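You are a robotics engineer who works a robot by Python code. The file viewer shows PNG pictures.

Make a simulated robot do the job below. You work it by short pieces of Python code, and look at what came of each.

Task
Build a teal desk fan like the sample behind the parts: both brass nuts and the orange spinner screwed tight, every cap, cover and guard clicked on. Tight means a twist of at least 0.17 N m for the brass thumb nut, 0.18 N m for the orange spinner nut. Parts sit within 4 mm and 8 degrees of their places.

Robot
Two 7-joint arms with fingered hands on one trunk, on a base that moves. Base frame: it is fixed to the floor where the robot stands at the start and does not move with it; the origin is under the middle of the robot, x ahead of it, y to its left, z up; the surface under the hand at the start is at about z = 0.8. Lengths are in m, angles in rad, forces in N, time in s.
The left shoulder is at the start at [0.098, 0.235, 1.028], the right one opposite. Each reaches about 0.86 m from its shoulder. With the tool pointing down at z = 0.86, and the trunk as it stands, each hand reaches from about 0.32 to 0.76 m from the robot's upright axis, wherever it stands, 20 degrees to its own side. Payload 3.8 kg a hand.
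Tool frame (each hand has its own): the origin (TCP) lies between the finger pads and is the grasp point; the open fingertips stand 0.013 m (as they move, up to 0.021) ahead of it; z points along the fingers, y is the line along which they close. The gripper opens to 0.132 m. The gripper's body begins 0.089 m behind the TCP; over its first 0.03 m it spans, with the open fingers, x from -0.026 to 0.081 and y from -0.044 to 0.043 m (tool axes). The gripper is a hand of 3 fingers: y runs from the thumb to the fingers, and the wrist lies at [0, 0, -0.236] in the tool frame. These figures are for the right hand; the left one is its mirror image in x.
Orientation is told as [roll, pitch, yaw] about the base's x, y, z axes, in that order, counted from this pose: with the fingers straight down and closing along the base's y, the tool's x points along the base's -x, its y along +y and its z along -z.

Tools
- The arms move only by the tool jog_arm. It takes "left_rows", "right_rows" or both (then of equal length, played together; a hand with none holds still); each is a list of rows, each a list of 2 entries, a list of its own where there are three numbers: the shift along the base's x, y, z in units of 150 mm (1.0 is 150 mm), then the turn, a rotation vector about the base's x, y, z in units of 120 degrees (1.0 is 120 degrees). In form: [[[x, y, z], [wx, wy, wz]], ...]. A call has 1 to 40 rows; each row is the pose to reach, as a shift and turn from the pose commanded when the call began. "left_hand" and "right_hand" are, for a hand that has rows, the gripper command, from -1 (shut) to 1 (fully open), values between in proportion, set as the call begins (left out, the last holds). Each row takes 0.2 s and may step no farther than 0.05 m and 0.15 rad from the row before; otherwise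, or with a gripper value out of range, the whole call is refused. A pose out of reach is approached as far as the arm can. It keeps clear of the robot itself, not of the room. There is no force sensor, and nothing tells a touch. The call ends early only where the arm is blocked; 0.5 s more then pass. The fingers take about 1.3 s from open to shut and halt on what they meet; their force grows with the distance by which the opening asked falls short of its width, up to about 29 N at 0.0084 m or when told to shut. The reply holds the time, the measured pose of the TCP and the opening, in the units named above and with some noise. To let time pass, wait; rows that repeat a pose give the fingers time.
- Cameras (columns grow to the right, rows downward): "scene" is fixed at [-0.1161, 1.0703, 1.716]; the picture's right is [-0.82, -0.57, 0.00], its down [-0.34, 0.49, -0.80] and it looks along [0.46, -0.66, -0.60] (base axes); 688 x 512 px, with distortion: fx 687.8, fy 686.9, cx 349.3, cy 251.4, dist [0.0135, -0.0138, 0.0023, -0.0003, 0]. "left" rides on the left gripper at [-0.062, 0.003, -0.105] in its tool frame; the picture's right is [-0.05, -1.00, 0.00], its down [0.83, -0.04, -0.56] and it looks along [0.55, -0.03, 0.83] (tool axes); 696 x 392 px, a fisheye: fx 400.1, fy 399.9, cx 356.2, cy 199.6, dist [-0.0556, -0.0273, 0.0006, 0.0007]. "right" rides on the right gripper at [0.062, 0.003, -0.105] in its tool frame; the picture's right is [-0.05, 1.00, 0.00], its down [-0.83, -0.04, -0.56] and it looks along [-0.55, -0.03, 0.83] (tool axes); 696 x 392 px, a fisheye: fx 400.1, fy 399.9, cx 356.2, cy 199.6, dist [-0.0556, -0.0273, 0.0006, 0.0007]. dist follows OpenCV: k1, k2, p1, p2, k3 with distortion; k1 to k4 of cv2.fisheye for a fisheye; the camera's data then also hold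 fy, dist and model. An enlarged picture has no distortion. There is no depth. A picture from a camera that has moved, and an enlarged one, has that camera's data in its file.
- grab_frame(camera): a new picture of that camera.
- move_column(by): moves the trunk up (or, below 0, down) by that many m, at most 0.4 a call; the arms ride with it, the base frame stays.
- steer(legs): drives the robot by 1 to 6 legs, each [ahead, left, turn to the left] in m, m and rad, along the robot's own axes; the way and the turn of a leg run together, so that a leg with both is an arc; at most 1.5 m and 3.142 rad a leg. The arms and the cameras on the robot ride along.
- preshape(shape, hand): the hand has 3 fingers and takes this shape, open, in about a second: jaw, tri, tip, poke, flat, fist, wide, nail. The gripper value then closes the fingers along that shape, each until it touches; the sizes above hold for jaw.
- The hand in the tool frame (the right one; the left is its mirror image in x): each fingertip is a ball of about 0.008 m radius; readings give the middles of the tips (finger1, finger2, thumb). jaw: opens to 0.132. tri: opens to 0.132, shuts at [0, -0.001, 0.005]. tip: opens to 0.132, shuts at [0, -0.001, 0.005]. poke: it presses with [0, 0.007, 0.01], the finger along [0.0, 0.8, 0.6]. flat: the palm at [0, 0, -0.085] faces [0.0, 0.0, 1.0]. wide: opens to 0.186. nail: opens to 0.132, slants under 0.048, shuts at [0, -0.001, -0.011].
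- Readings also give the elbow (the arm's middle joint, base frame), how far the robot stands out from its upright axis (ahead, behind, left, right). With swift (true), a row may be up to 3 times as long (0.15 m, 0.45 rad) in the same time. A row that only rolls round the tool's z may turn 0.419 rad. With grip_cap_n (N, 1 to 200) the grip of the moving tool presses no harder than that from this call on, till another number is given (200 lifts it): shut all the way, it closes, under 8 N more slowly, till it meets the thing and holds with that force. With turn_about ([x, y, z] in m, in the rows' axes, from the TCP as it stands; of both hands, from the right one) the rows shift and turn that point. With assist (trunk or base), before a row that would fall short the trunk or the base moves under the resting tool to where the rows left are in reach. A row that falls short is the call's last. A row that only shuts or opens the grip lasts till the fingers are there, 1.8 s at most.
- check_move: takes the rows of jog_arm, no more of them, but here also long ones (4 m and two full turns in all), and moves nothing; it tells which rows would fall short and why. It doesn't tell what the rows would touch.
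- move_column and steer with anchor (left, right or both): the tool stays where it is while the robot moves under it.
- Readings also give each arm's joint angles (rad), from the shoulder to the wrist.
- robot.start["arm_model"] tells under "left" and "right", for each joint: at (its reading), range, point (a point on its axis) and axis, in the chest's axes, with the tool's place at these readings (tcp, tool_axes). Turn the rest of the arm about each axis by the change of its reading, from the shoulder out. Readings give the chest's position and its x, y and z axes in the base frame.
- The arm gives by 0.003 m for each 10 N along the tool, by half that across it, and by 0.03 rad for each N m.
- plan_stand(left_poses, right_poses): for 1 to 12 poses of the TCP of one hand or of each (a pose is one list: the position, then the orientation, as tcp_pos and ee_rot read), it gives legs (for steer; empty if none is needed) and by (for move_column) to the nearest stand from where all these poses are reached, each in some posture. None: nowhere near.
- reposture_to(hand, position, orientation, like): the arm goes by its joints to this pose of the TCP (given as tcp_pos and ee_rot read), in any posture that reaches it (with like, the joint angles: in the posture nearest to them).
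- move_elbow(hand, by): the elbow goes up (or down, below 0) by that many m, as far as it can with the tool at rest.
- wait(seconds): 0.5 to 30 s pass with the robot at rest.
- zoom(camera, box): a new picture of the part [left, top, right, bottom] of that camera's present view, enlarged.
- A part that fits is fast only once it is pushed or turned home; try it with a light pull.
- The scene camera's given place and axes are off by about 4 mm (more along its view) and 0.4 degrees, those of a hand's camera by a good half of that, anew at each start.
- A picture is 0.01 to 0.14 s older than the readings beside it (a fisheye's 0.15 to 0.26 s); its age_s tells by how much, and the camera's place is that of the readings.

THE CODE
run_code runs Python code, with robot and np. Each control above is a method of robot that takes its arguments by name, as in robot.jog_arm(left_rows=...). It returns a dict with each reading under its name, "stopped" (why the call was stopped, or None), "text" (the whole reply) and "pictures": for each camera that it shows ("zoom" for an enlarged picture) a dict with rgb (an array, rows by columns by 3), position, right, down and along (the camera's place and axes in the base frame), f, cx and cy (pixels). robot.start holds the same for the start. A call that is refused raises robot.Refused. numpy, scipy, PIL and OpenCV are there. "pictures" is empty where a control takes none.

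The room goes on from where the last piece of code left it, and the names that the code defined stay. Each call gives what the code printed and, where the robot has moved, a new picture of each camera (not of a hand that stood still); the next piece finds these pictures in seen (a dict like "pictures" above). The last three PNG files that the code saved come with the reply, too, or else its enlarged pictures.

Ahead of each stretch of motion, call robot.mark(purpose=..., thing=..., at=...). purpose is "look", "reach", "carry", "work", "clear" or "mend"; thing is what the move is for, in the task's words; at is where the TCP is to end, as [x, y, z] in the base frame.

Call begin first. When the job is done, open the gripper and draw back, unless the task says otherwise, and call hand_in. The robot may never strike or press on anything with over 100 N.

Request:
begin()

```text
The code runs in /workdir/runs/start0.
t: 0.0
left_tcp_pos: [0.3738, 0.2308, 1.0024]
left_ee_rot: [0.001, 0.0, -0.001]
left_width: 0.1319
left_shape: jaw
left_fingertips: [[-0.0113, 0.0741, 0.0051], [0.0121, 0.0746, 0.0051], [0.0003, -0.0752, 0.0041]]
left_joint angles: [1.963, 1.429, -0.639, 2.152, -1.023, 2.011, -0.209]
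left_elbow: [0.297, 0.4825, 1.0985]
right_tcp_pos: [0.3672, -0.0618, 1.0994]
right_ee_rot: [0.0, 0.0, -0.001]
right_width: 0.1318
right_shape: jaw
right_fingertips: [[0.0119, 0.0742, 0.0048], [-0.0128, 0.0743, 0.0048], [0.0002, -0.0754, 0.0037]]
right_joint angles: [2.499, 0.923, -0.942, 1.782, 2.199, -2.011, 0.087]
right_elbow: [0.3676, -0.3218, 1.1923]
trunk travel left (down, up): [-0.325, 0.157]
robot x, y, heading: [-0.0, 0.0012, -0.001]
stands out: [0.462, 0.283, 0.554, 0.393]
chest position: [0.0504, -0.0001, 1.0249]
chest axes: [[0.8578, 0.0, -0.514], [0.0, 1.0, 0.0], [0.514, 0.0, 0.8578]]
at 0 s; pictures: scene, right, left
```

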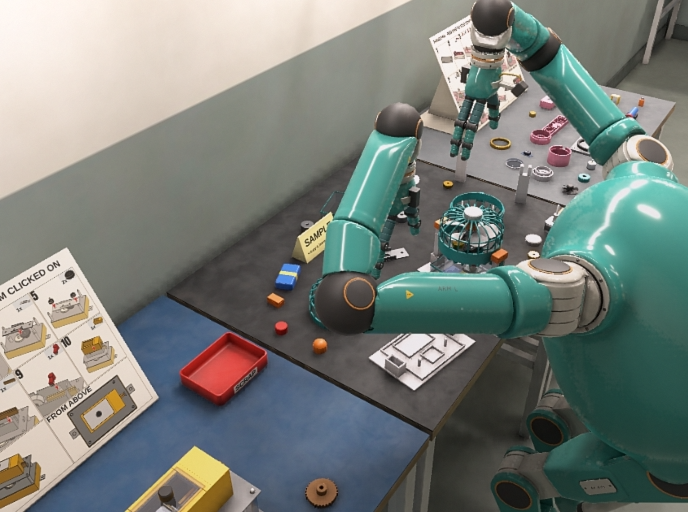

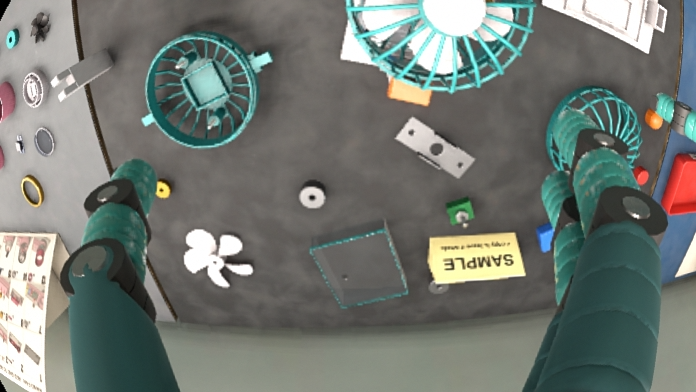

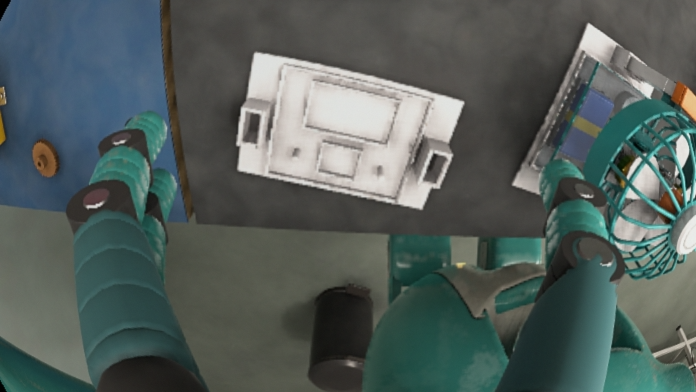

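```python
from PIL import Image
import cv2, json
print(robot.start.keys())
print(robot.start['text'] if 'text' in robot.start else '')
print(robot.start['arm_model'])
for k,v in robot.start['pictures'].items():
    print(k,{a:(b if a!='rgb' else b.shape) for a,b in v.items()})
r=robot.zoom(camera='scene',box=[400,160,580,300])
print(r['text'])
print({a:(b if a!='rgb' else b.shape) for a,b in r['pictures']['zoom'].items()})
r=robot.zoom(camera='scene',box=[250,190,430,370])
r=robot.zoom(camera='scene',box=[360,300,490,400])
```

```text
dict_keys(['stopped', 'text', 't', 'left_tcp_pos', 'left_ee_rot', 'left_width', 'left_shape', 'left_fingertips', 'left_joint angles', 'left_elbow', 'right_tcp_pos', 'right_ee_rot', 'right_width', 'right_shape', 'right_fingertips', 'right_joint angles', 'right_elbow', 'trunk travel left (down, up)', 'robot x, y, heading', 'stands out', 'chest position', 'chest axes', 'pictures', 'arm_model'])
t: 0.0
left_tcp_pos: [0.3738, 0.2308, 1.0024]
left_ee_rot: [0.001, 0.0, -0.001]
left_width: 0.1319
left_shape: jaw
left_fingertips: [[-0.0113, 0.0741, 0.0051], [0.0121, 0.0746, 0.0051], [0.0003, -0.0752, 0.0041]]
left_joint angles: [1.963, 1.429, -0.639, 2.152, -1.023, 2.011, -0.209]
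left_elbow: [0.297, 0.4825, 1.0985]
right_tcp_pos: [0.3672, -0.0618, 1.0994]
right_ee_rot: [0.0, 0.0, -0.001]
right_width: 0.1318
right_shape: jaw
right_fingertips: [[0.0119, 0.0742, 0.0048], [-0.0128, 0.0743, 0.0048], [0.0002, -0.0754, 0.0037]]
right_joint angles: [2.499, 0.923, -0.942, 1.782, 2.199, -2.011, 0.087]
right_elbow: [0.3676, -0.3218, 1.1923]
trunk travel left (down, up): [-0.325, 0.157]
robot x, y, heading: [-0.0, 0.0012, -0.001]
stands out: [0.462, 0.283, 0.554, 0.393]
chest position: [0.0504, -0.0001, 1.0249]
chest axes: [[0.8578, 0.0, -0.514], [0.0, 1.0, 0.0], [0.514, 0.0, 0.8578]]
{'left': {'at': [1.96297, 1.42942, -0.63827, 2.15251, -1.02311, 2.00992, -0.20909], 'range': [[-1.15192, 2.96706], [-0.40143, 2.56563], [-2.56563, 2.56563], [0.03491, 2.51327], [-2.86234, 2.86234], [-2.00713, 2.00713], [-3.00197, 3.00197]], 'point': [[0.02, 0.1739, 0.0], [0.0389, 0.2346, 0.0269], [0.077, 0.3135, 0.0679], [0.1717, 0.482, 0.1879], [0.1791, 0.4094, 0.2558], [0.1675, 0.2302, 0.3492], [0.1958, 0.2302, 0.302]], 'axis': [[0.0, -0.9553, -0.2955], [-0.3822, -0.2731, 0.8828], [-0.3947, -0.8156, -0.4232], [0.8988, -0.2471, -0.3622], [0.0575, 0.8854, -0.4613], [0.8391, 0.2076, 0.5028], [-0.514, 0.0001, 0.8578]], 'slides': [False, False, False, False, False, False, False], 'tcp': [0.289, 0.2302, 0.1465], 'tool_axes': [[-0.8578, 0.0, -0.514], [0.0, 1.0, -0.0001], [0.514, -0.0001, -0.8578]]}, 'right': {'at': [2.50001, 0.92293, -0.94265, 1.78216, 2.19946, -2.0101, 0.08779], 'range': [[-1.15192, 2.96706], [-0.40143, 2.56563], [-2.56563, 2.56563], [0.03491, 2.51327], [-2.86234, 2.86234], [-2.00713, 2.00713], [-3.00197, 3.00197]], 'point': [[0.02, -0.1739, 0.0], [0.0322, -0.2321, 0.0351], [0.0792, -0.2674, 0.1119], [0.1834, -0.3248, 0.306], [0.169, -0.2443, 0.363], [0.1111, -0.0619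, 0.4289], [0.1394, -0.0619, 0.3817]], 'axis': [[0.0, -0.9553, 0.2955], [0.8011, -0.1769, -0.5718], [0.4861, -0.3651, 0.794], [-0.8534, -0.394, 0.3413], [-0.286, 0.9013, 0.3253], [0.8544, 0.0861, 0.5125], [0.5143, 0.001, -0.8576]], 'slides': [False, False, False, False, False, False, False], 'tcp': [0.2327, -0.0617, 0.2262], 'tool_axes': [[-0.8576, 0.0016, -0.5143], [0.0009, 1.0, 0.0016], [0.5143, 0.001, -0.8576]]}}
scene {'position': array([-0.1161,  1.0703,  1.716 ]), 'right': array([-0.823, -0.568,  0.   ]), 'down': array([-0.3383,  0.4902, -0.8033]), 'along': array([ 0.4562, -0.6611, -0.5956]), 'f': 687.8, 'cx': 349.3, 'cy': 251.4, 'fy': 686.9, 'dist': array([ 0.0135, -0.0138,  0.0023, -0.0003,  0.    ]), 'model': 'radial', 'age_s': 0.037, 'rgb': (512, 688, 3)}
right {'position': array([ 0.3037, -0.0593,  1.2052]), 'right': array([0.0537, 0.9986, 0.0025]), 'down': array([ 0.8301, -0.046 ,  0.5557]), 'along': array([ 0.555 , -0.0278, -0.8314]), 'f': 400.1, 'cx': 356.2, 'cy': 199.6, 'fy': 399.9, 'dist': array([-0.0556, -0.0273,  0.0006,  0.0007]), 'model': 'fisheye', 'age_s': 0.186, 'rgb': (392, 696, 3)}
left {'position': array([0.437 , 0.2339, 1.1069]), 'right': array([ 0.0509, -0.9987,  0.001 ]), 'down': array([-0.8304, -0.0418,  0.5556]), 'along': array([-0.5548, -0.0292, -0.8315]), 'f': 400.1, 'cx': 356.2, 'cy': 199.6, 'fy': 399.9, 'dist': array([-0.0556, -0.0273,  0.0006,  0.0007]), 'model': 'fisheye', 'age_s': 0.218, 'rgb': (392, 696, 3)}
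3.63 times; it has an f, cx and cy of its own
{'position': array([-0.1161,  1.0703,  1.716 ]), 'right': array([-0.823, -0.568,  0.   ]), 'down': array([-0.3383,  0.4902, -0.8033]), 'along': array([ 0.4562, -0.6611, -0.5956]), 'f': 2497.6, 'cx': -166.8, 'cy': 332.8, 'age_s': 0.037, 'rgb': (510, 688, 3)}
at 0 s; pictures: 002_zoom.png, 003_zoom.png, 004_zoom.png
```

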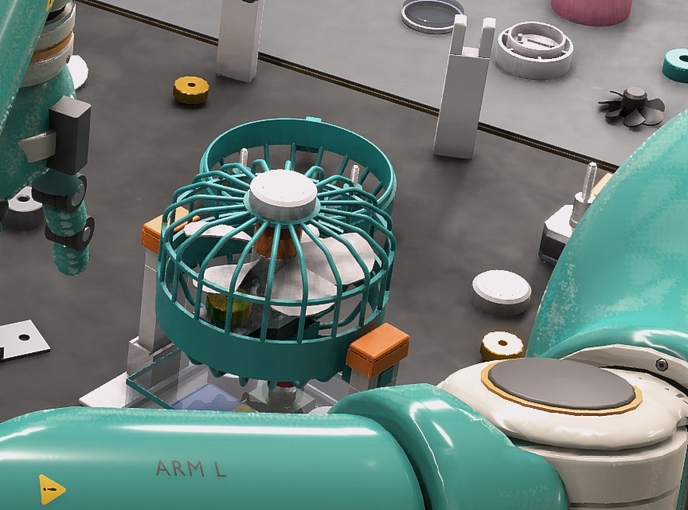

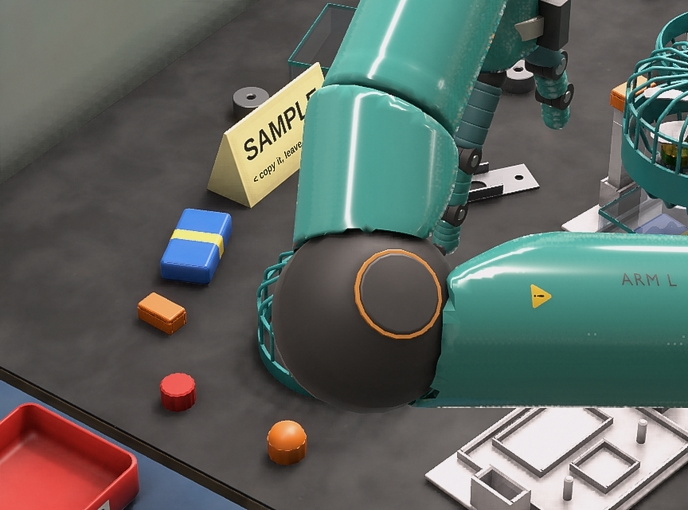

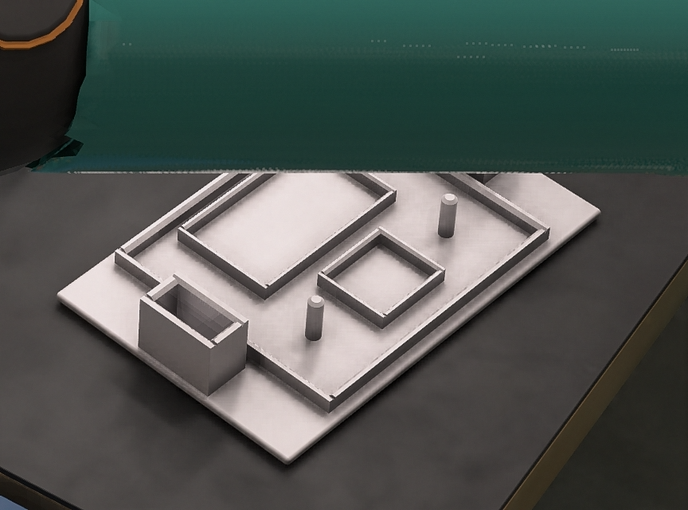

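```python
r=robot.zoom(camera='right',box=[120,10,300,170]); print(r['text'])
r=robot.zoom(camera='right',box=[330,0,560,190]); print(r['text'])
r=robot.zoom(camera='right',box=[270,160,550,320]); print(r['text'])
```

```text
2.67 times; it has an f, cx and cy of its own
2.39 times; it has an f, cx and cy of its own
2.21 times; it has an f, cx and cy of its own
at 0 s; pictures: 005_zoom.png, 006_zoom.png, 007_zoom.png
```

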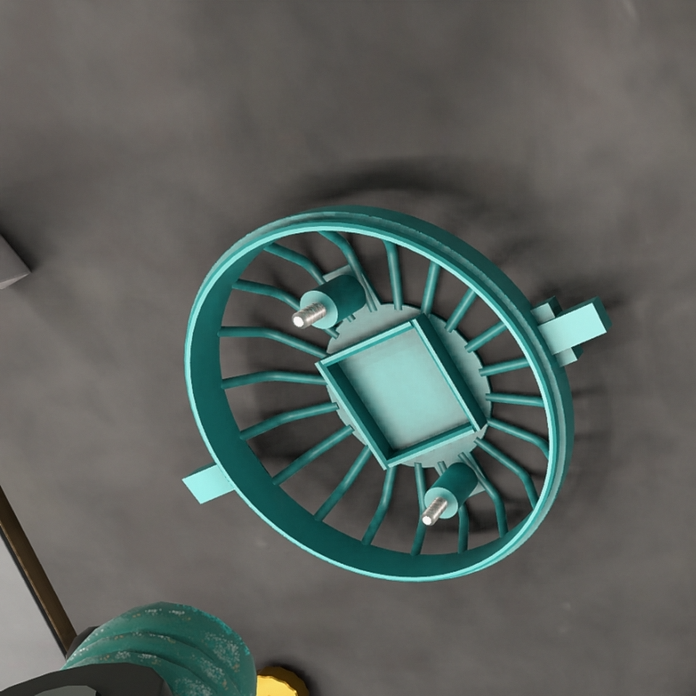

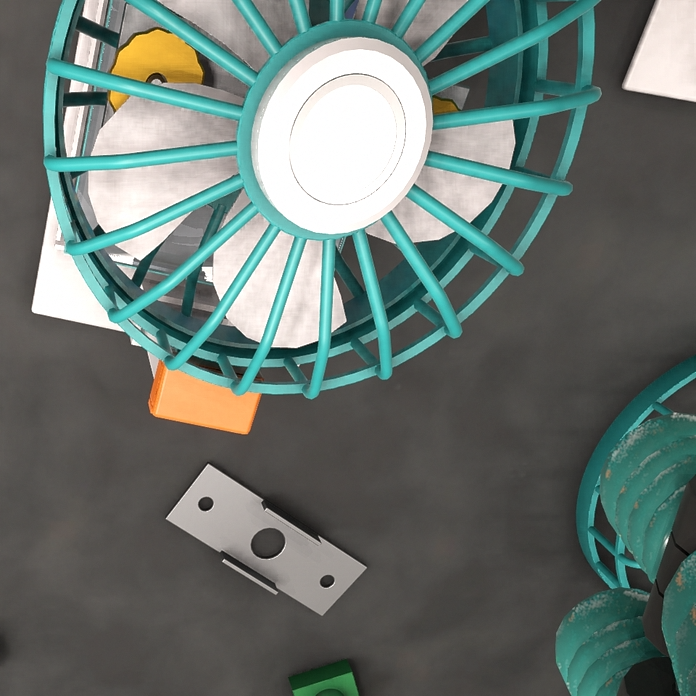

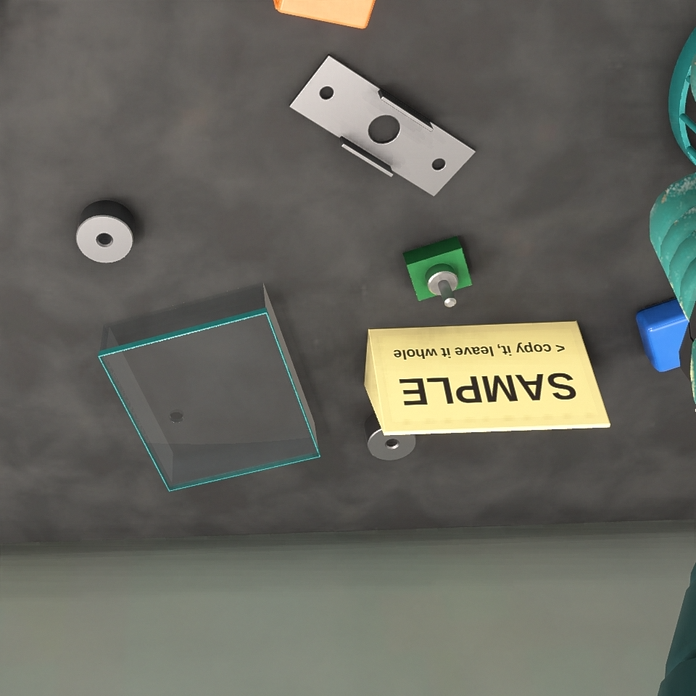

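```python
r=robot.zoom(camera='left',box=[220,30,480,230]); print(r['text'])
r=robot.zoom(camera='left',box=[490,10,696,290]); print(r['text'])
r=robot.zoom(camera='right',box=[520,0,696,270]); print(r['text'])
```

```text
2.36 times; it has an f, cx and cy of its own
1.35 times; it has an f, cx and cy of its own
1.37 times; it has an f, cx and cy of its own
at 0 s; pictures: 008_zoom.png, 009_zoom.png, 010_zoom.png
```

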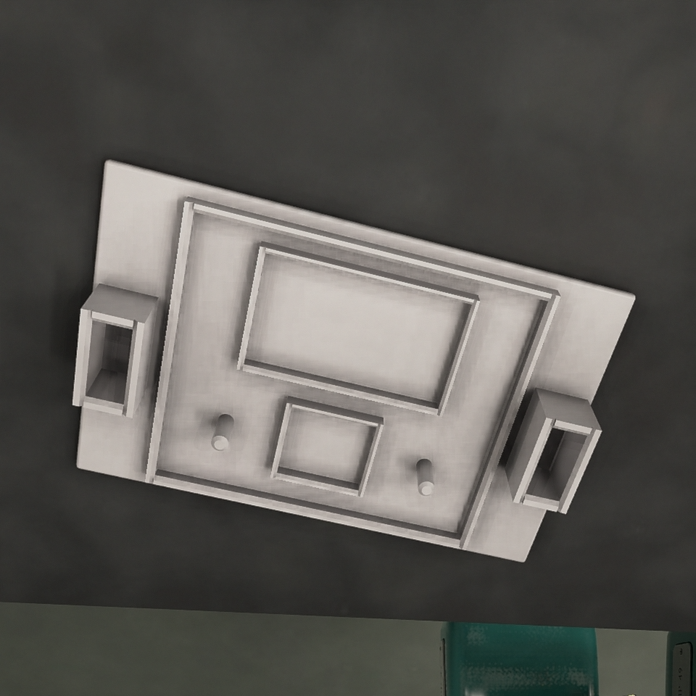

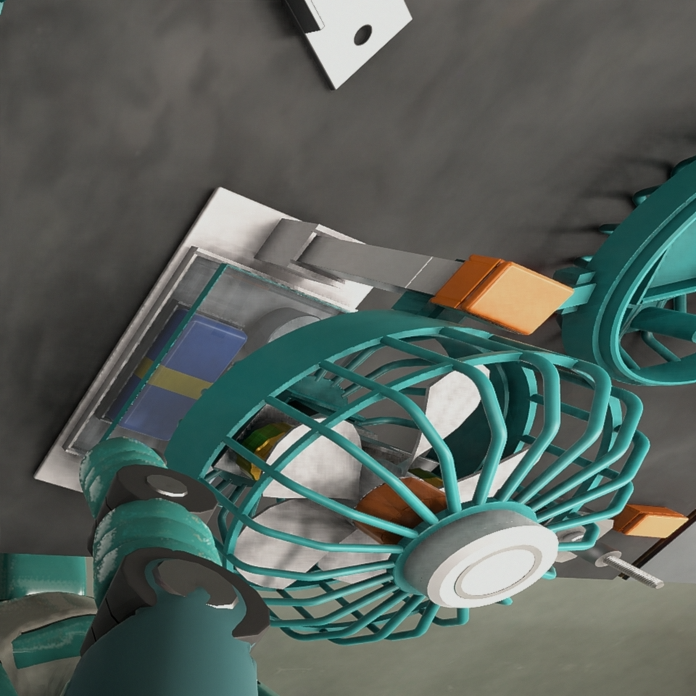

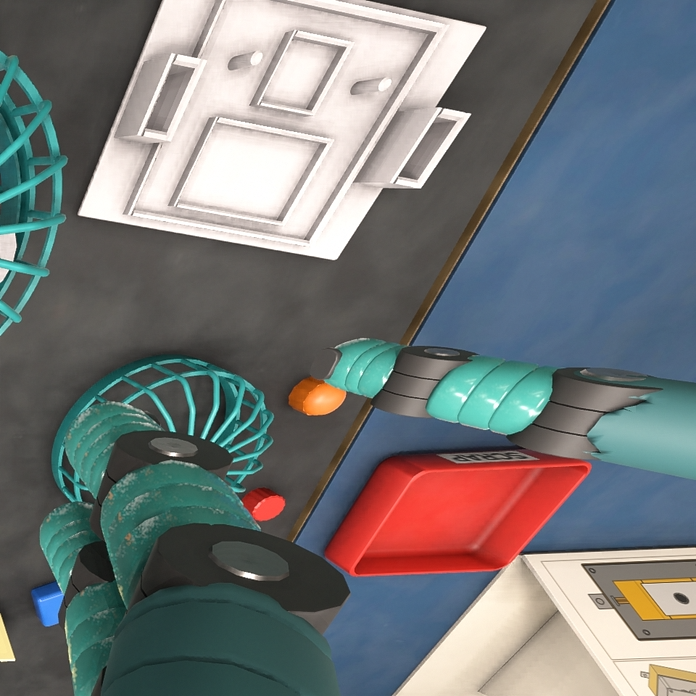

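```python
import time, os
print(os.getcwd(), os.listdir('.'))
from scipy.spatial.transform import Rotation as Rot
def Rcam(p): return np.array([p['right'],p['down'],p['along']],float)
def proj(p,X):
    X=np.atleast_2d(np.array(X,float)); R=Rcam(p)
    c=(X-np.array(p['position']))@R.T
    fx=p['f']; fy=p.get('fy',fx); m=p.get('model',None)
    if m=='fisheye':
        r=np.hypot(c[:,0],c[:,1]); th=np.arctan2(r,c[:,2]); k=p['dist']
        td=th*(1+k[0]*th**2+k[1]*th**4+k[2]*th**6+k[3]*th**8)
        s=td/np.maximum(r,1e-12); u=c[:,0]*s; v=c[:,1]*s
        bad=th>1.25
        u=np.where(bad,1e3,u)
    else:
        u=c[:,0]/c[:,2]; v=c[:,1]/c[:,2]
        if m=='radial':
            k=p['dist']; r2=u*u+v*v; f=1+k[0]*r2+k[1]*r2*r2+k[4]*r2**3
            u,v=u*f+2*k[2]*u*v+k[3]*(r2+2*u*u), v*f+k[2]*(r2+2*v*v)+2*k[3]*u*v
        u=np.where(c[:,2]<=0,1e3,u)
    return np.stack([fx*u+p['cx'],fy*v+p['cy']],1)
def ray(p,uv):
    fx=p['f']; fy=p.get('fy',fx); m=p.get('model',None)
    u=(uv[0]-p['cx'])/fx; v=(uv[1]-p['cy'])/fy
    if m=='fisheye':
        td=np.hypot(u,v); th=td; k=p['dist']
        for i in range(30):
            th=td/(1+k[0]*th**2+k[1]*th**4+k[2]*th**6+k[3]*th**8)
        d=np.array([u/max(td,1e-12)*np.sin(th),v/max(td,1e-12)*np.sin(th),np.cos(th)])
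    else:
        if m=='radial':
            K=np.eye(3); u,v=cv2.undistortPoints(np.array([[[u,v]]],float),K,np.array(p['dist'],float))[0,0]
        d=np.array([u,v,1.0])
    d=Rcam(p).T@d
    return d/np.linalg.norm(d)
def onz(p,uv,z):
    d=ray(p,uv); o=np.array(p['position']); return o+d*(z-o[2])/d[2]
def tri(*obs):
    A=np.zeros((3,3)); b=np.zeros(3)
    for p,uv in obs:
        d=ray(p,uv); M=np.eye(3)-np.outer(d,d); A+=M; b+=M@np.array(p['position'])
    X=np.linalg.solve(A,b)
    res=[np.linalg.norm(np.cross(X-np.array(p['position']),ray(p,uv))) for p,uv in obs]
    return X,np.round(res,4)
def ortho(p,x0,x1,y0,y1,z,res=0.001,grid=0.05):
    # picture: up = +x, right = -y
    xs=np.arange(x1,x0,-res); ys=np.arange(y1,y0,-res)
    XX,YY=np.meshgrid(xs,ys,indexing='ij')
    uv=proj(p,np.stack([XX.ravel(),YY.ravel(),np.full(XX.size,z)],1)).reshape(XX.shape+(2,)).astype(np.float32)
    im=cv2.remap(np.ascontiguousarray(p['rgb']),uv[...,0],uv[...,1],cv2.INTER_CUBIC)
    if grid:
        for x in np.arange(np.ceil(x0/grid)*grid,x1,grid):
            r=int(round((x1-x)/res)); cv2.line(im,(0,r),(12,r),(255,255,0),1); cv2.putText(im,'%.2f'%x,(14,r+4),0,0.35,(255,255,0),1)
            for y in np.arange(np.ceil(y0/grid)*grid,y1,grid):
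                c=int(round((y1-y)/res)); cv2.drawMarker(im,(c,r),(255,255,0),cv2.MARKER_CROSS,5,1)
        for y in np.arange(np.ceil(y0/grid)*grid,y1,grid):
            c=int(round((y1-y)/res)); cv2.putText(im,'%.2f'%y,(c-14,12),0,0.35,(255,255,0),1)
    return im
def save(im,name): Image.fromarray(np.asarray(im).astype(np.uint8)).save(name)
P0=robot.start['pictures']
np.set_printoptions(precision=4,suppress=True,linewidth=150)
for k in ['scene','right','left']:
    save(ortho(P0[k],0.15,0.85,-0.55,0.55,0.8),'o_%s.png'%k)
```

```text
/workdir/runs/start0 ['now.json', '.link', '.new', '.mark', '.shown', 'printed.txt', 'pics']
at 0 s; pictures: o_scene.png, o_right.png, o_left.png
```

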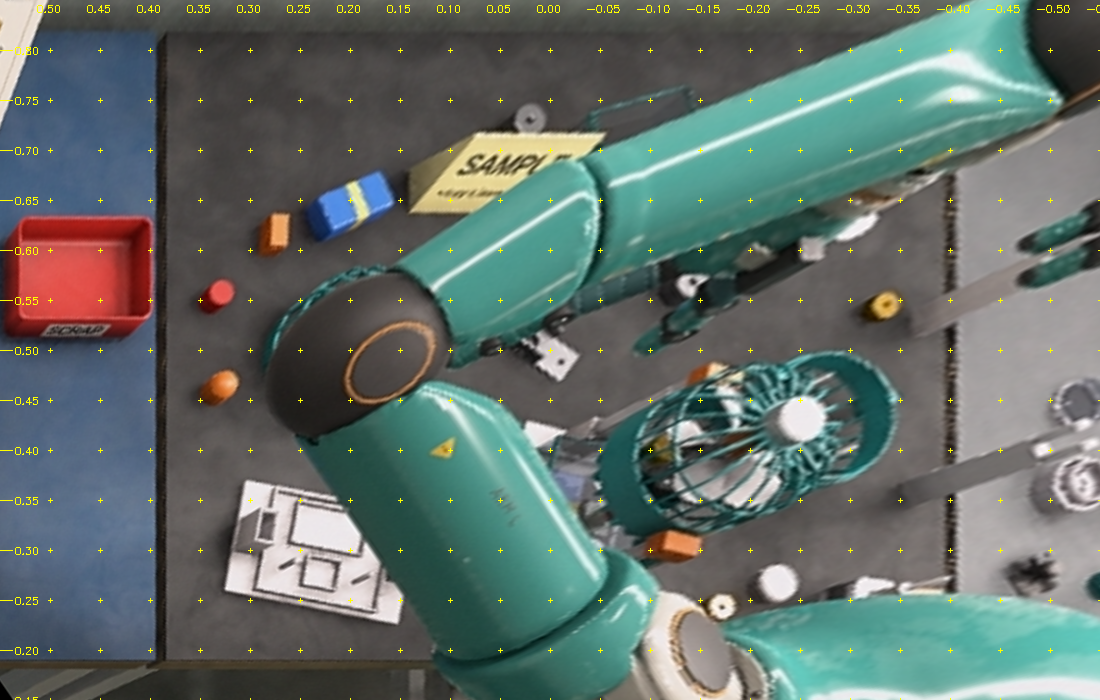

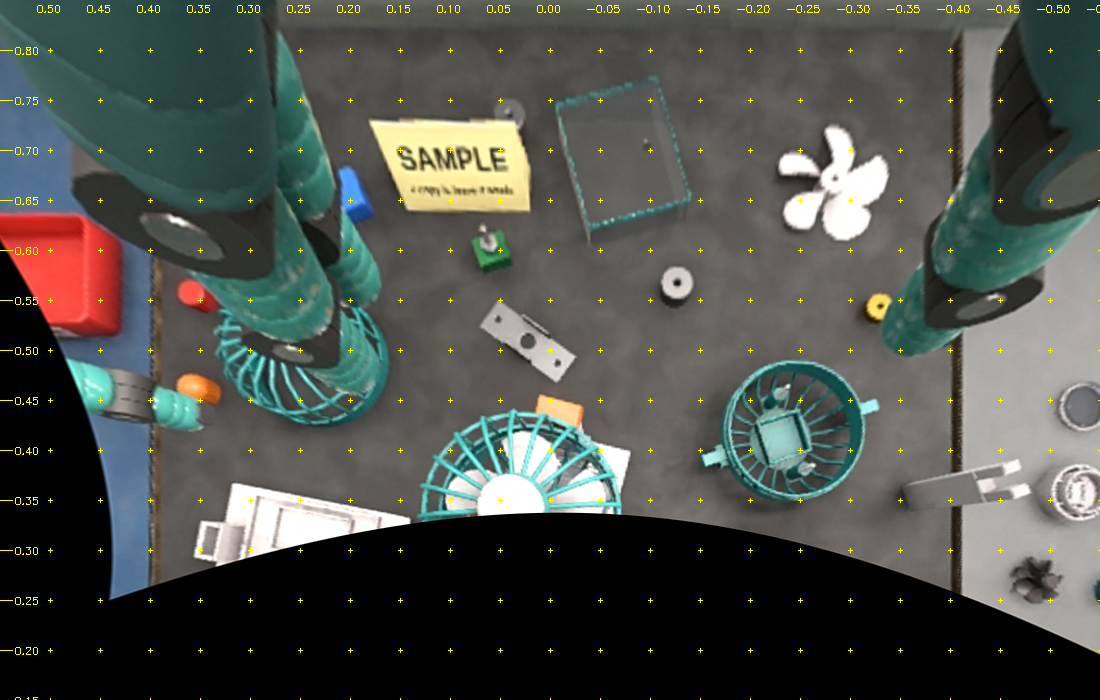

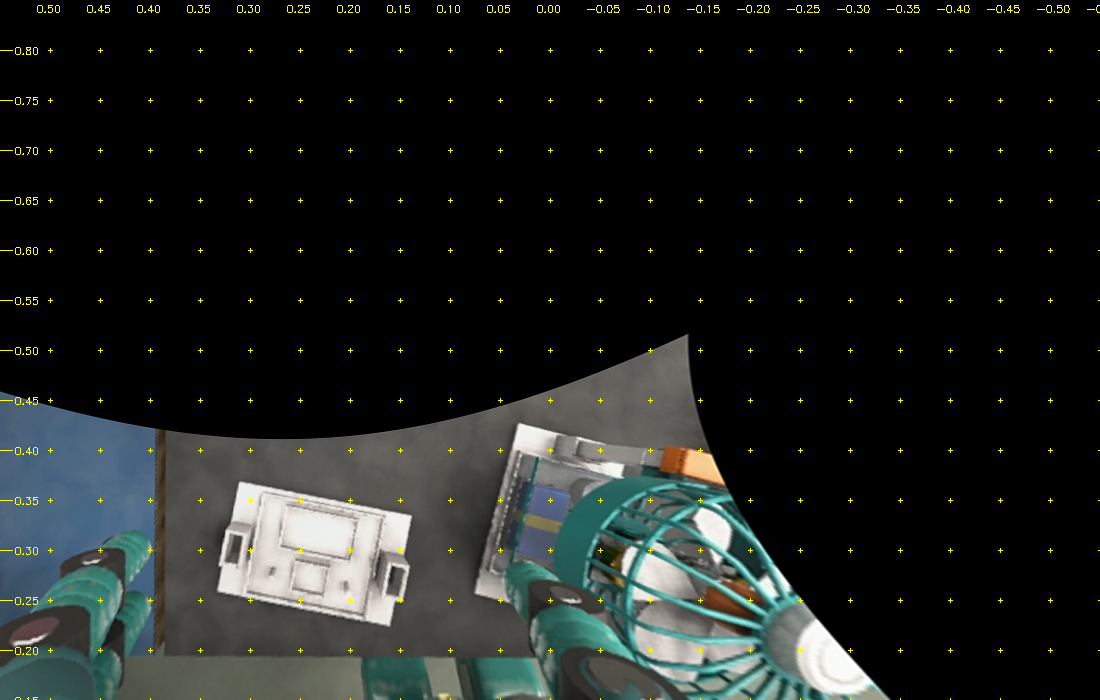

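```python
Z={}
def zm(cam,cx,cy,w,name=None,h=None):
    W,H=(688,512) if cam=='scene' else (696,392)
    h=h or (w*H/W if cam=='scene' else w)
    l=max(0,min(W-w,cx-w/2)); t=max(0,min(H-h,cy-h/2))
    r=robot.zoom(camera=cam,box=[int(l),int(t),int(l+w),int(t+h)])
    p=r['pictures']['zoom']
    if name: Z[name]=p
    return p
p=zm('scene',470,232,110,'s_sample'); print(p['f'])
p=zm('scene',530,225,110,'s_right')
p=zm('scene',480,170,110,'s_up')
```

```text
4301.9
at 0 s; pictures: 011_zoom.png, 012_zoom.png, 013_zoom.png
```

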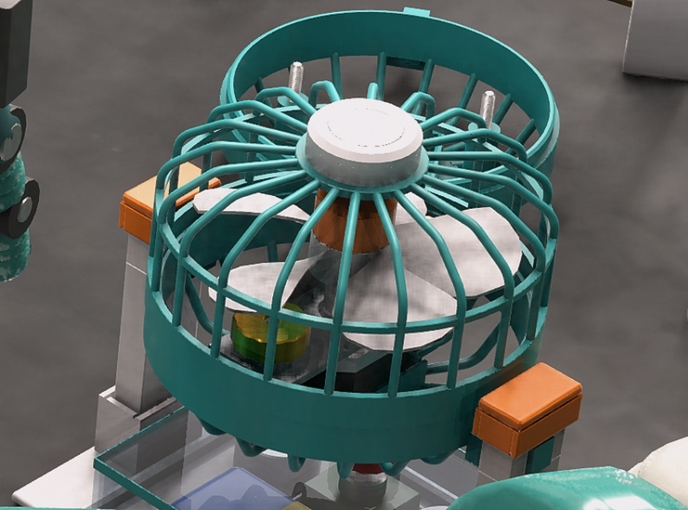

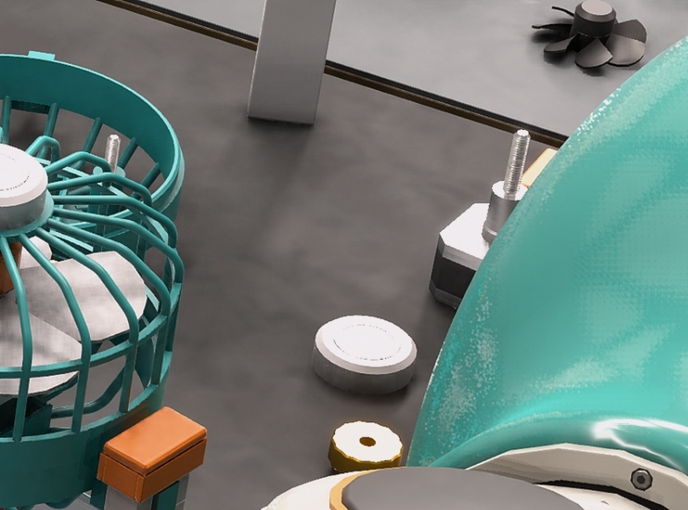

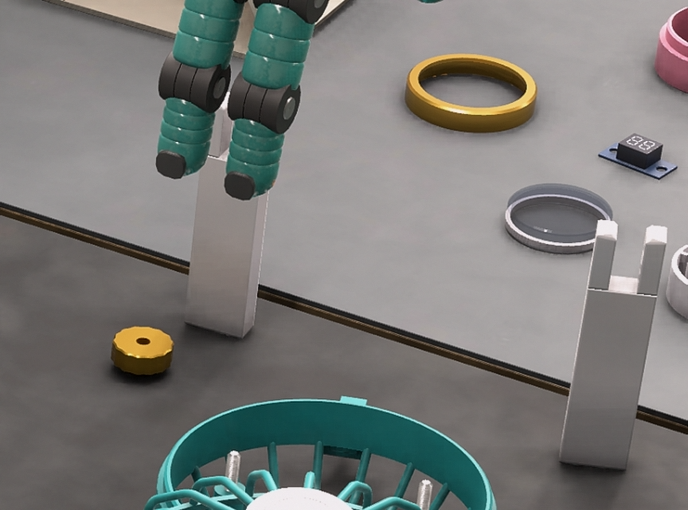

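```python
p=zm('left',590,120,130,'l_s1'); print(p['f'])
p=zm('left',640,80,110,'l_s2')
p=zm('left',640,190,110,'l_s3')
```

```text
1090.2
at 0 s; pictures: 014_zoom.png, 015_zoom.png, 016_zoom.png
```

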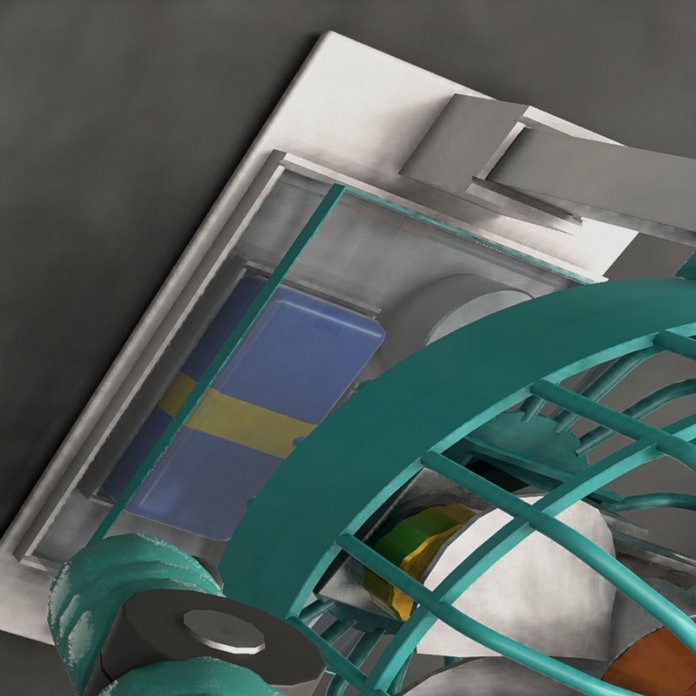

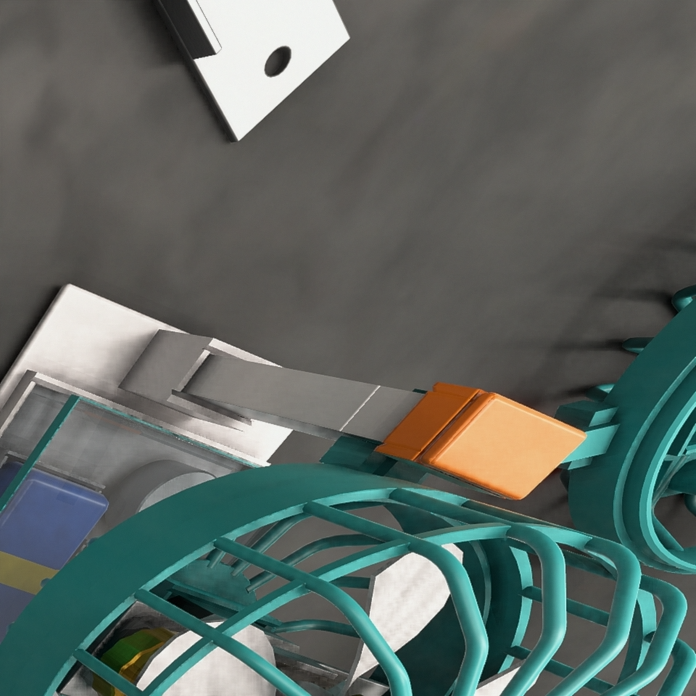

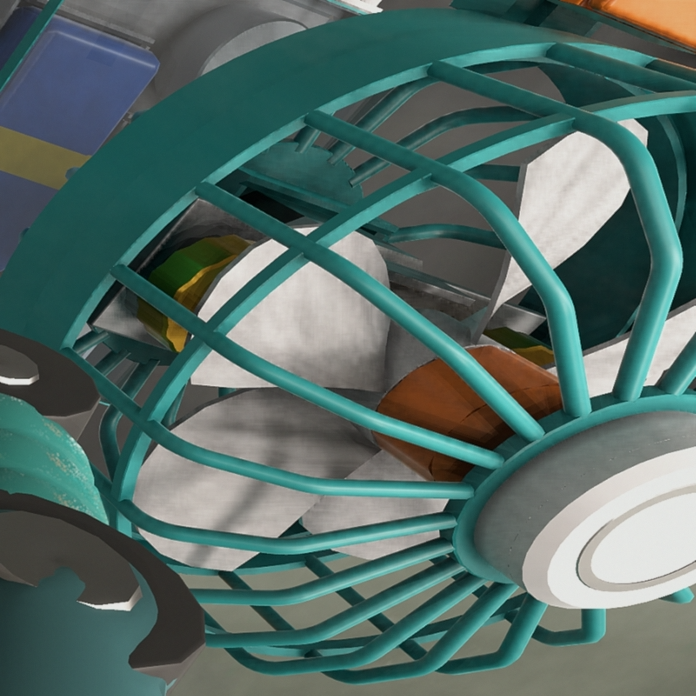

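```python
p=zm('right',85,75,90,'r_up1'); print(p['f'])
p=zm('right',218,256,90,'r_blade')
p=zm('right',360,265,120,'r_cover')
```

```text
1122.4
at 0 s; pictures: 017_zoom.png, 018_zoom.png, 019_zoom.png
```

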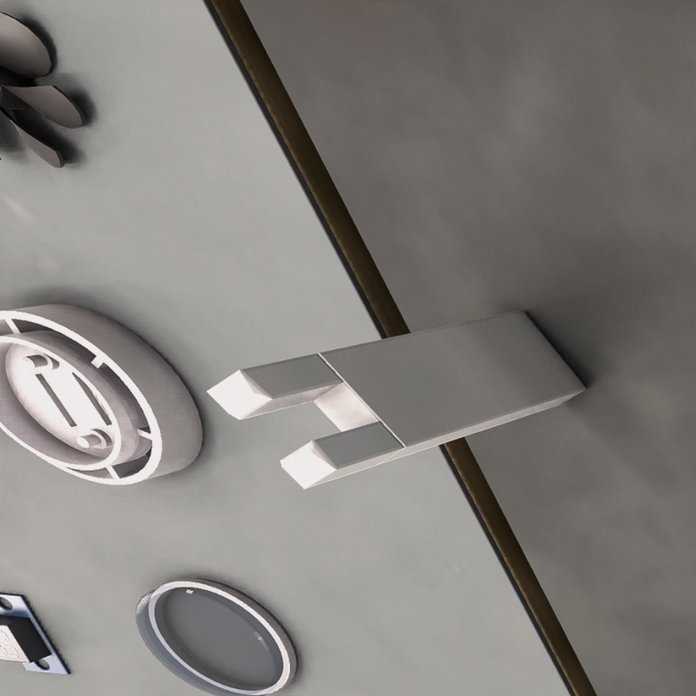

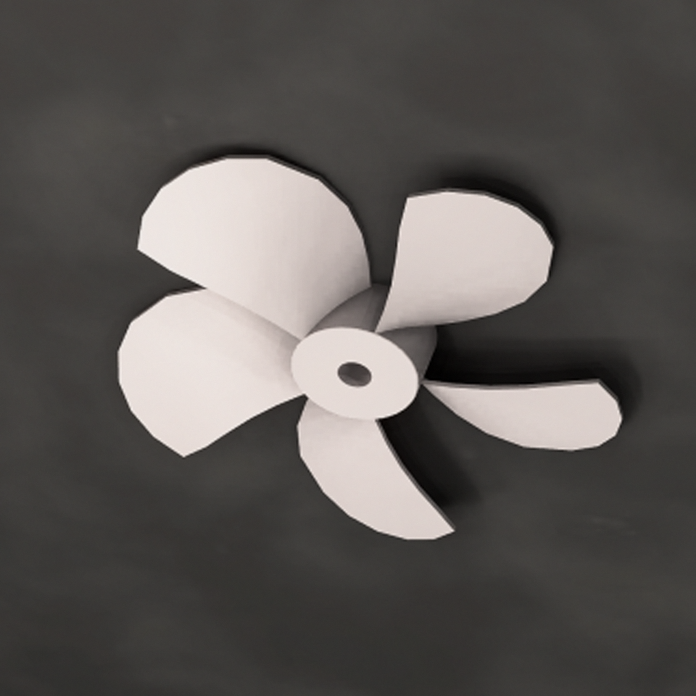

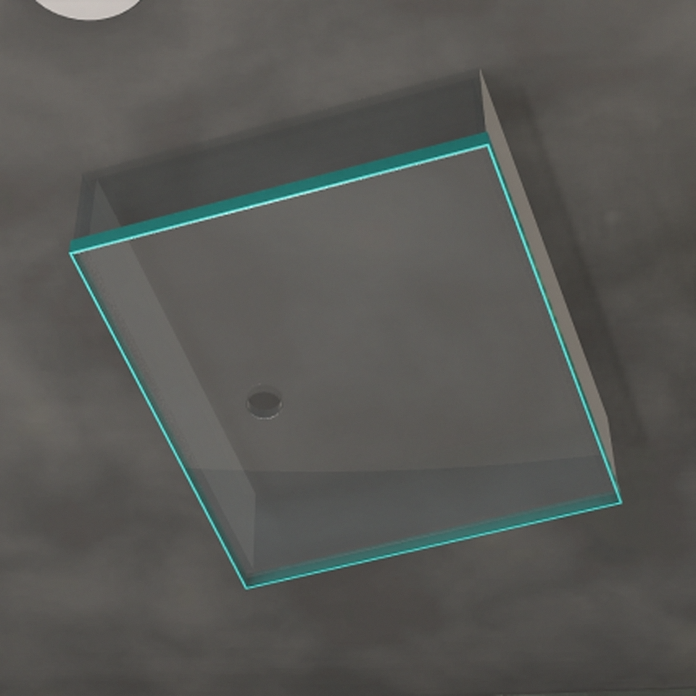

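```python
for i in range(5):
    r=robot.grab_frame(camera='left'); p=r['pictures']['left']
    print(p['position'],p['right'],p['along'],[ (k,r[k]) for k in r if k in('t','left_tcp_pos','left_ee_rot')])
print(r.keys()); print(r['text'])
print([m for m in dir(robot) if not m.startswith('_')])
```

```text
[0.437  0.2339 1.1069] [ 0.0509 -0.9987  0.001 ] [-0.5548 -0.0292 -0.8315] []
[0.437  0.2339 1.1069] [ 0.0509 -0.9987  0.001 ] [-0.5548 -0.0292 -0.8315] []
[0.437  0.2339 1.1069] [ 0.0509 -0.9987  0.001 ] [-0.5548 -0.0292 -0.8315] []
[0.437  0.2339 1.1069] [ 0.0509 -0.9987  0.001 ] [-0.5548 -0.0292 -0.8315] []
[0.437  0.2339 1.1069] [ 0.0509 -0.9987  0.001 ] [-0.5548 -0.0292 -0.8315] []
dict_keys(['stopped', 'text', 'taken', 'pictures'])
taken
['Refused', 'start']
at 0 s; pictures: none, as the robot has not moved
```

```python
def zb(cam,box,name=None):
    p=robot.zoom(camera=cam,box=[int(b) for b in box])['pictures']['zoom']
    if name: Z[name]=p
    return p
pl=zb('left',[220,30,480,230],'l_base'); ps=zb('scene',[360,300,490,400],'s_base'); pr=zb('right',[520,0,696,270],'r_base')
# corners
print('far-left', tri((pl,(106,160)),(pr,(341,260)),(ps,(57,297))), tri((pl,(106,160)),(pr,(341,260))))
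print('far-right', tri((pl,(636,294)),(pr,(78,214))))
print('near-left', tri((pl,(77,468)),(pr,(486,27)),(ps,(289,461))), tri((pl,(77,468)),(pr,(486,27))))
print('near-right', tri((pl,(525,562)),(ps,(600,208))))
print('peg L', tri((pl,(220,443)),(pr,(385,85)),(ps,(316,300))), tri((pl,(220,443)),(pr,(385,85))))
print('peg R', tri((pl,(426,489)),(pr,(256,58)),(ps,(449,198))), tri((pl,(426,489)),(pr,(256,58))))
print(os.listdir('pics')[:50])
```

```text
far-left (array([0.367 , 0.311 , 0.8068]), array([0.0034, 0.0031, 0.0025])) (array([0.3685, 0.3088, 0.8116]), array([0.0026, 0.0026]))
far-right (array([0.3337, 0.1395, 0.8018]), array([0.0015, 0.0015]))
near-left (array([0.2579, 0.3317, 0.8056]), array([0.0032, 0.0025, 0.0016])) (array([0.2585, 0.3323, 0.8053]), array([0.0028, 0.0028]))
near-right (array([0.2254, 0.159 , 0.8042]), array([0.0019, 0.0019]))
peg L (array([0.2807, 0.276 , 0.8235]), array([0.003 , 0.0022, 0.0017])) (array([0.2814, 0.2767, 0.8231]), array([0.0025, 0.0025]))
peg R (array([0.266 , 0.2036, 0.8227]), array([0.0027, 0.0018, 0.0015])) (array([0.2659, 0.2047, 0.8207]), array([0.002, 0.002]))
['011_zoom.png', '001_scene.png', '001_right.png', '007_zoom.json', '012_zoom.json', '024_left.png', '004_zoom.png', '013_zoom.json', '008_zoom.png', '000_scene.png', '003_zoom.json', '017_zoom.json', '005_zoom.png', '000_left.json', '001_right.json', '000_left.png', '015_zoom.json', '002_zoom.json', '021_left.json', '018_zoom.png', '000_scene.json', '020_left.png', '012_zoom.png', '011_zoom.json', '007_zoom.png', '010_zoom.json', '014_zoom.json', '008_zoom.json', '009_zoom.png', '027_zoom.json', '025_zoom.json', '000_right.png', '023_left.json', '014_zoom.png', '026_zoom.json', '027_zoom.png', '016_zoom.json', '020_left.json', '023_left.png', '001_left.png', '016_zoom.png',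 '001_left.json', '024_left.json', '022_left.json', '018_zoom.json', '006_zoom.json', '006_zoom.png', '004_zoom.json', '019_zoom.json', '010_zoom.png']
at 0 s; pictures: 025_zoom.png, 026_zoom.png, 027_zoom.png
```

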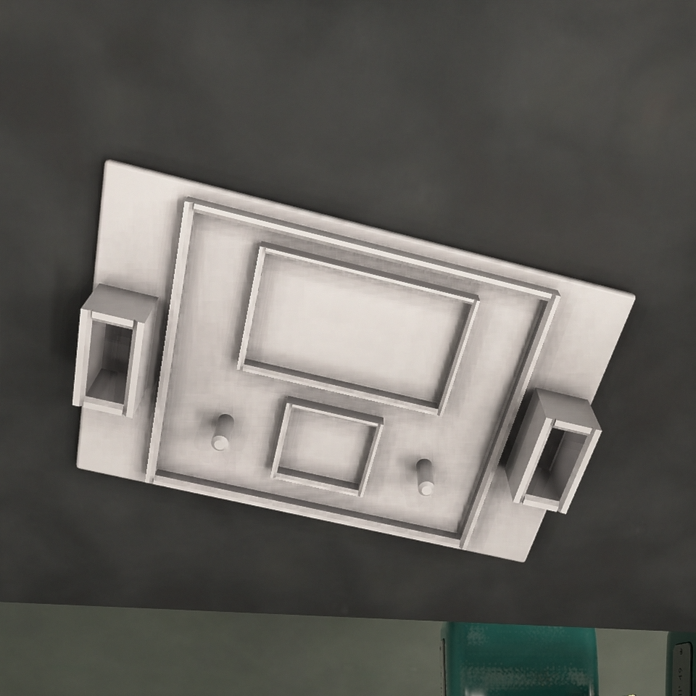

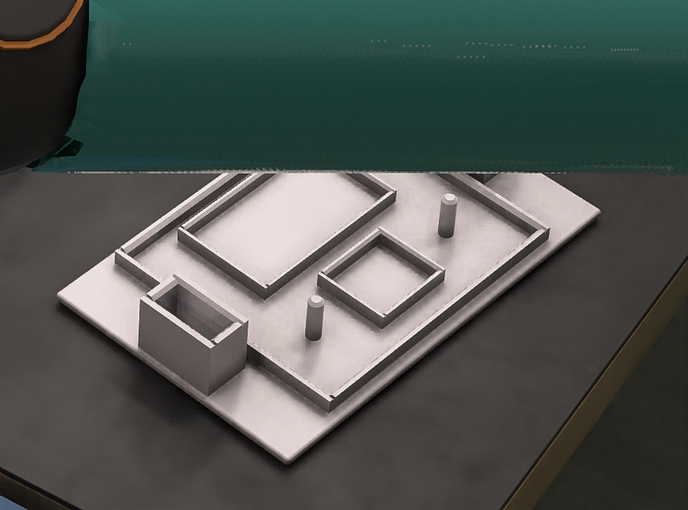

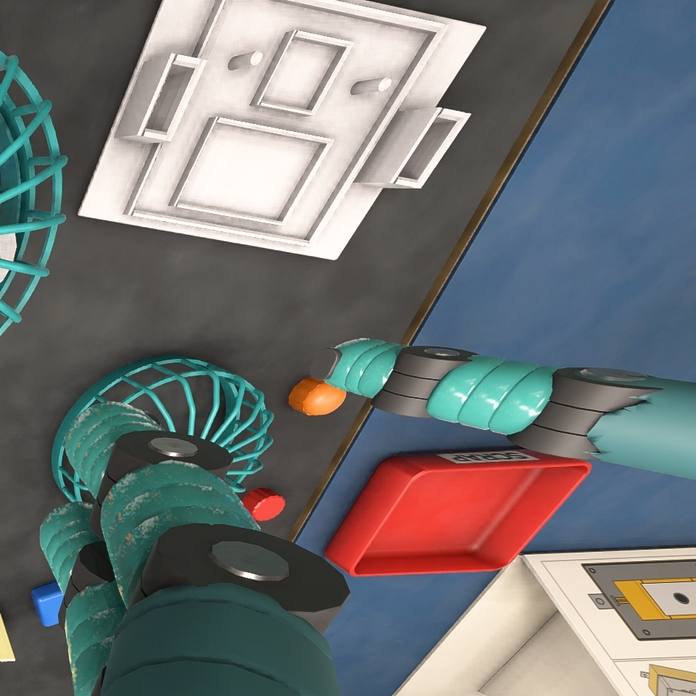

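```python
from scipy.optimize import least_squares
AM=robot.start['arm_model']
R0=np.array([[-1,0,0],[0,1,0],[0,0,-1.]])
def Rtool(rpy): return Rot.from_euler('xyz',rpy).as_matrix()@R0
def rpy_of(R): return Rot.from_matrix(R@R0.T).as_euler('xyz')
def Rz(a): return Rot.from_rotvec([0,0,a]).as_matrix()
def Rx(a): return Rot.from_rotvec([a,0,0]).as_matrix()
def Ry(a): return Rot.from_rotvec([0,a,0]).as_matrix()
def Rd(yaw_deg): return Rz(np.radians(yaw_deg))@R0
def rod(ax,a):
    x,y,z=ax; K=np.array([[0,-z,y],[z,0,-x],[-y,x,0]]); return np.eye(3)+np.sin(a)*K+(1-np.cos(a))*K@K
def fk(h,q,chest):
    m=AM[h]; R=np.eye(3); t=np.zeros(3); pts=[]; axs=[]
    cp,cR=chest
    for i in range(7):
        ax=np.array(m['axis'][i]); ax/=np.linalg.norm(ax); p=np.array(m['point'][i])
        pts.append(cp+cR@(R@p+t)); axs.append(cR@R@ax)
        Ri=rod(ax,q[i]-m['at'][i]); t=t+R@(p-Ri@p); R=R@Ri
    tcp=cp+cR@(R@np.array(m['tcp'])+t); Rt=cR@R@np.array(m['tool_axes']).T
    return tcp,Rt,np.array(pts),np.array(axs)
def chest_of(r): return (np.array(r['chest position']),np.array(r['chest axes']).T)
ch0=chest_of(robot.start)
for h in['left','right']:
    t,R,pts,_=fk(h,robot.start[h+'_joint angles'],ch0); print(t,rpy_of(R)); print(pts)
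def ik(h,pos,R,chest,q0,iters=100):
    rg=np.array(AM[h]['range']); q=np.array(q0,float)
    for it in range(iters):
        t,Rt,pts,axs=fk(h,q,chest)
        e=np.r_[pos-t,0.3*Rot.from_matrix(R@Rt.T).as_rotvec()]
        if np.linalg.norm(e)<2e-4: break
        J=np.vstack([np.cross(axs,t-pts).T,0.3*axs.T])
        free=np.ones(7,bool)
        for k in range(3):
            Jf=J*free; dq=Jf.T@np.linalg.solve(Jf@Jf.T+1e-4*np.eye(6),e)
            lim=((q<=rg[:,0]+1e-6)&(dq<0))|((q>=rg[:,1]-1e-6)&(dq>0))
            if not lim.any(): break
            free&=~lim
        dq*=min(1,0.2/max(1e-9,np.abs(dq).max()))
        q=np.clip(q+dq,rg[:,0],rg[:,1])
    return q,np.linalg.norm(e)
def row(dp,dR=None):
    w=np.zeros(3) if dR is None else Rot.from_matrix(dR).as_rotvec()
    return [list(np.array(dp)/0.15),list(w/np.radians(120))]
L0=np.array(robot.start['left_tcp_pos']); R0p=np.array(robot.start['right_tcp_pos'])
for tgt in [(0.645,0.2,0.815),(0.73,0.03,0.81),(0.297,0.236,0.82),(0.297,0.236,1.05)]:
    print(tgt,robot.check_move(left_rows=[row(np.array(tgt)-L0)])['text'])
for tgt in [(0.66,-0.28,0.815),(0.73,0.03,0.81),(0.25,-0.17,0.81),(0.297,0.236,0.85),(0.297,0.236,1.05)]:
    print(tgt,robot.check_move(right_rows=[row(np.array(tgt)-R0p)])['text'])
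```

```text
[0.3736 0.2303 1.0019] [0.001  0.0011 0.0002]
[[0.0676 0.1738 1.0146]
 [0.0976 0.2345 1.028 ]
 [0.1514 0.3134 1.0436]
 [0.2944 0.4818 1.0978]
 [0.3357 0.4092 1.1522]
 [0.3738 0.23   1.2382]
 [0.3738 0.2301 1.1832]]
[ 0.3665 -0.062   1.0992] [ 0.0006 -0.0001 -0.0012]
[[ 0.0676 -0.174   1.0146]
 [ 0.0961 -0.2322  1.0384]
 [ 0.1759 -0.2675  1.0801]
 [ 0.3651 -0.325   1.1929]
 [ 0.3821 -0.2445  1.2492]
 [ 0.3664 -0.0621  1.3356]
 [ 0.3664 -0.0622  1.2806]]
(0.645, 0.2, 0.815) every row is in reach
left fingertips at the last pose, as now bent (base frame): [[0.657, 0.273, 0.81], [0.633, 0.273, 0.81], [0.645, 0.124, 0.811]]
(0.73, 0.03, 0.81) left hand would fall short: row 1 (row 1: the arm is stretched; short by 0.048 m and 0.0 rad; no clear posture reaches the last pose from here; it does with the base 0.1 m ahead and 0.0 to the left; it does with the tool turned by [0.0, -0.524, 0.0] rad about the base axes; with assist the robot looks for a place from which the rows are in reach)
left fingertips at the last pose, as now bent (base frame): [[0.742, 0.103, 0.805], [0.718, 0.103, 0.805], [0.73, -0.046, 0.806]]
(0.297, 0.236, 0.82) left hand would fall short: row 1 (row 1: joint 4 at its end (1 is at the shoulder); short by 0.07 m and 0.0 rad; the last pose is in reach with the trunk moved by 0.05 m; with assist the robot looks for a place from which the rows are in reach)
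left fingertips at the last pose, as now bent (base frame): [[0.309, 0.309, 0.815], [0.285, 0.309, 0.815], [0.297, 0.16, 0.816]]
(0.297, 0.236, 1.05) every row is in reach
left fingertips at the last pose, as now bent (base frame): [[0.309, 0.309, 1.045], [0.285, 0.309, 1.045], [0.297, 0.16, 1.046]]
(0.66, -0.28, 0.815) every row is in reach
right fingertips at the last pose, as now bent (base frame): [[0.648, -0.206, 0.81], [0.672, -0.206, 0.81], [0.66, -0.355, 0.811]]
(0.73, 0.03, 0.81) right hand would fall short: row 1 (row 1: the arm is stretched; short by 0.082 m and 0.0 rad; no clear posture reaches the last pose from here; it does with the base 0.2 m ahead and 0.0 to the left; it does with the tool turned by [0.367, -0.367, 0.0] rad about the base axes; with assist the robot looks for a place from which the rows are in reach)
right fingertips at the last pose, as now bent (base frame): [[0.718, 0.104, 0.805], [0.742, 0.104, 0.805], [0.73, -0.045, 0.806]]
(0.25, -0.17, 0.81) right hand would fall short: row 1 (row 1: joint 4, 6 at its end (1 is at the shoulder); short by 0.115 m and 0.0 rad; the last pose is in reach with the trunk moved by 0.15 m; with assist the robot looks for a place from which the rows are in reach)
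right fingertips at the last pose, as now bent (base frame): [[0.238, -0.096, 0.805], [0.262, -0.096, 0.805], [0.25, -0.245, 0.806]]
(0.297, 0.236, 0.85) every row is in reach
right fingertips at the last pose, as now bent (base frame): [[0.285, 0.31, 0.845], [0.309, 0.31, 0.845], [0.297, 0.161, 0.846]]
(0.297, 0.236, 1.05) every row is in reach
right fingertips at the last pose, as now bent (base frame): [[0.285, 0.31, 1.045], [0.309, 0.31, 1.045], [0.297, 0.161, 1.046]]
at 0 s; pictures: scene
```

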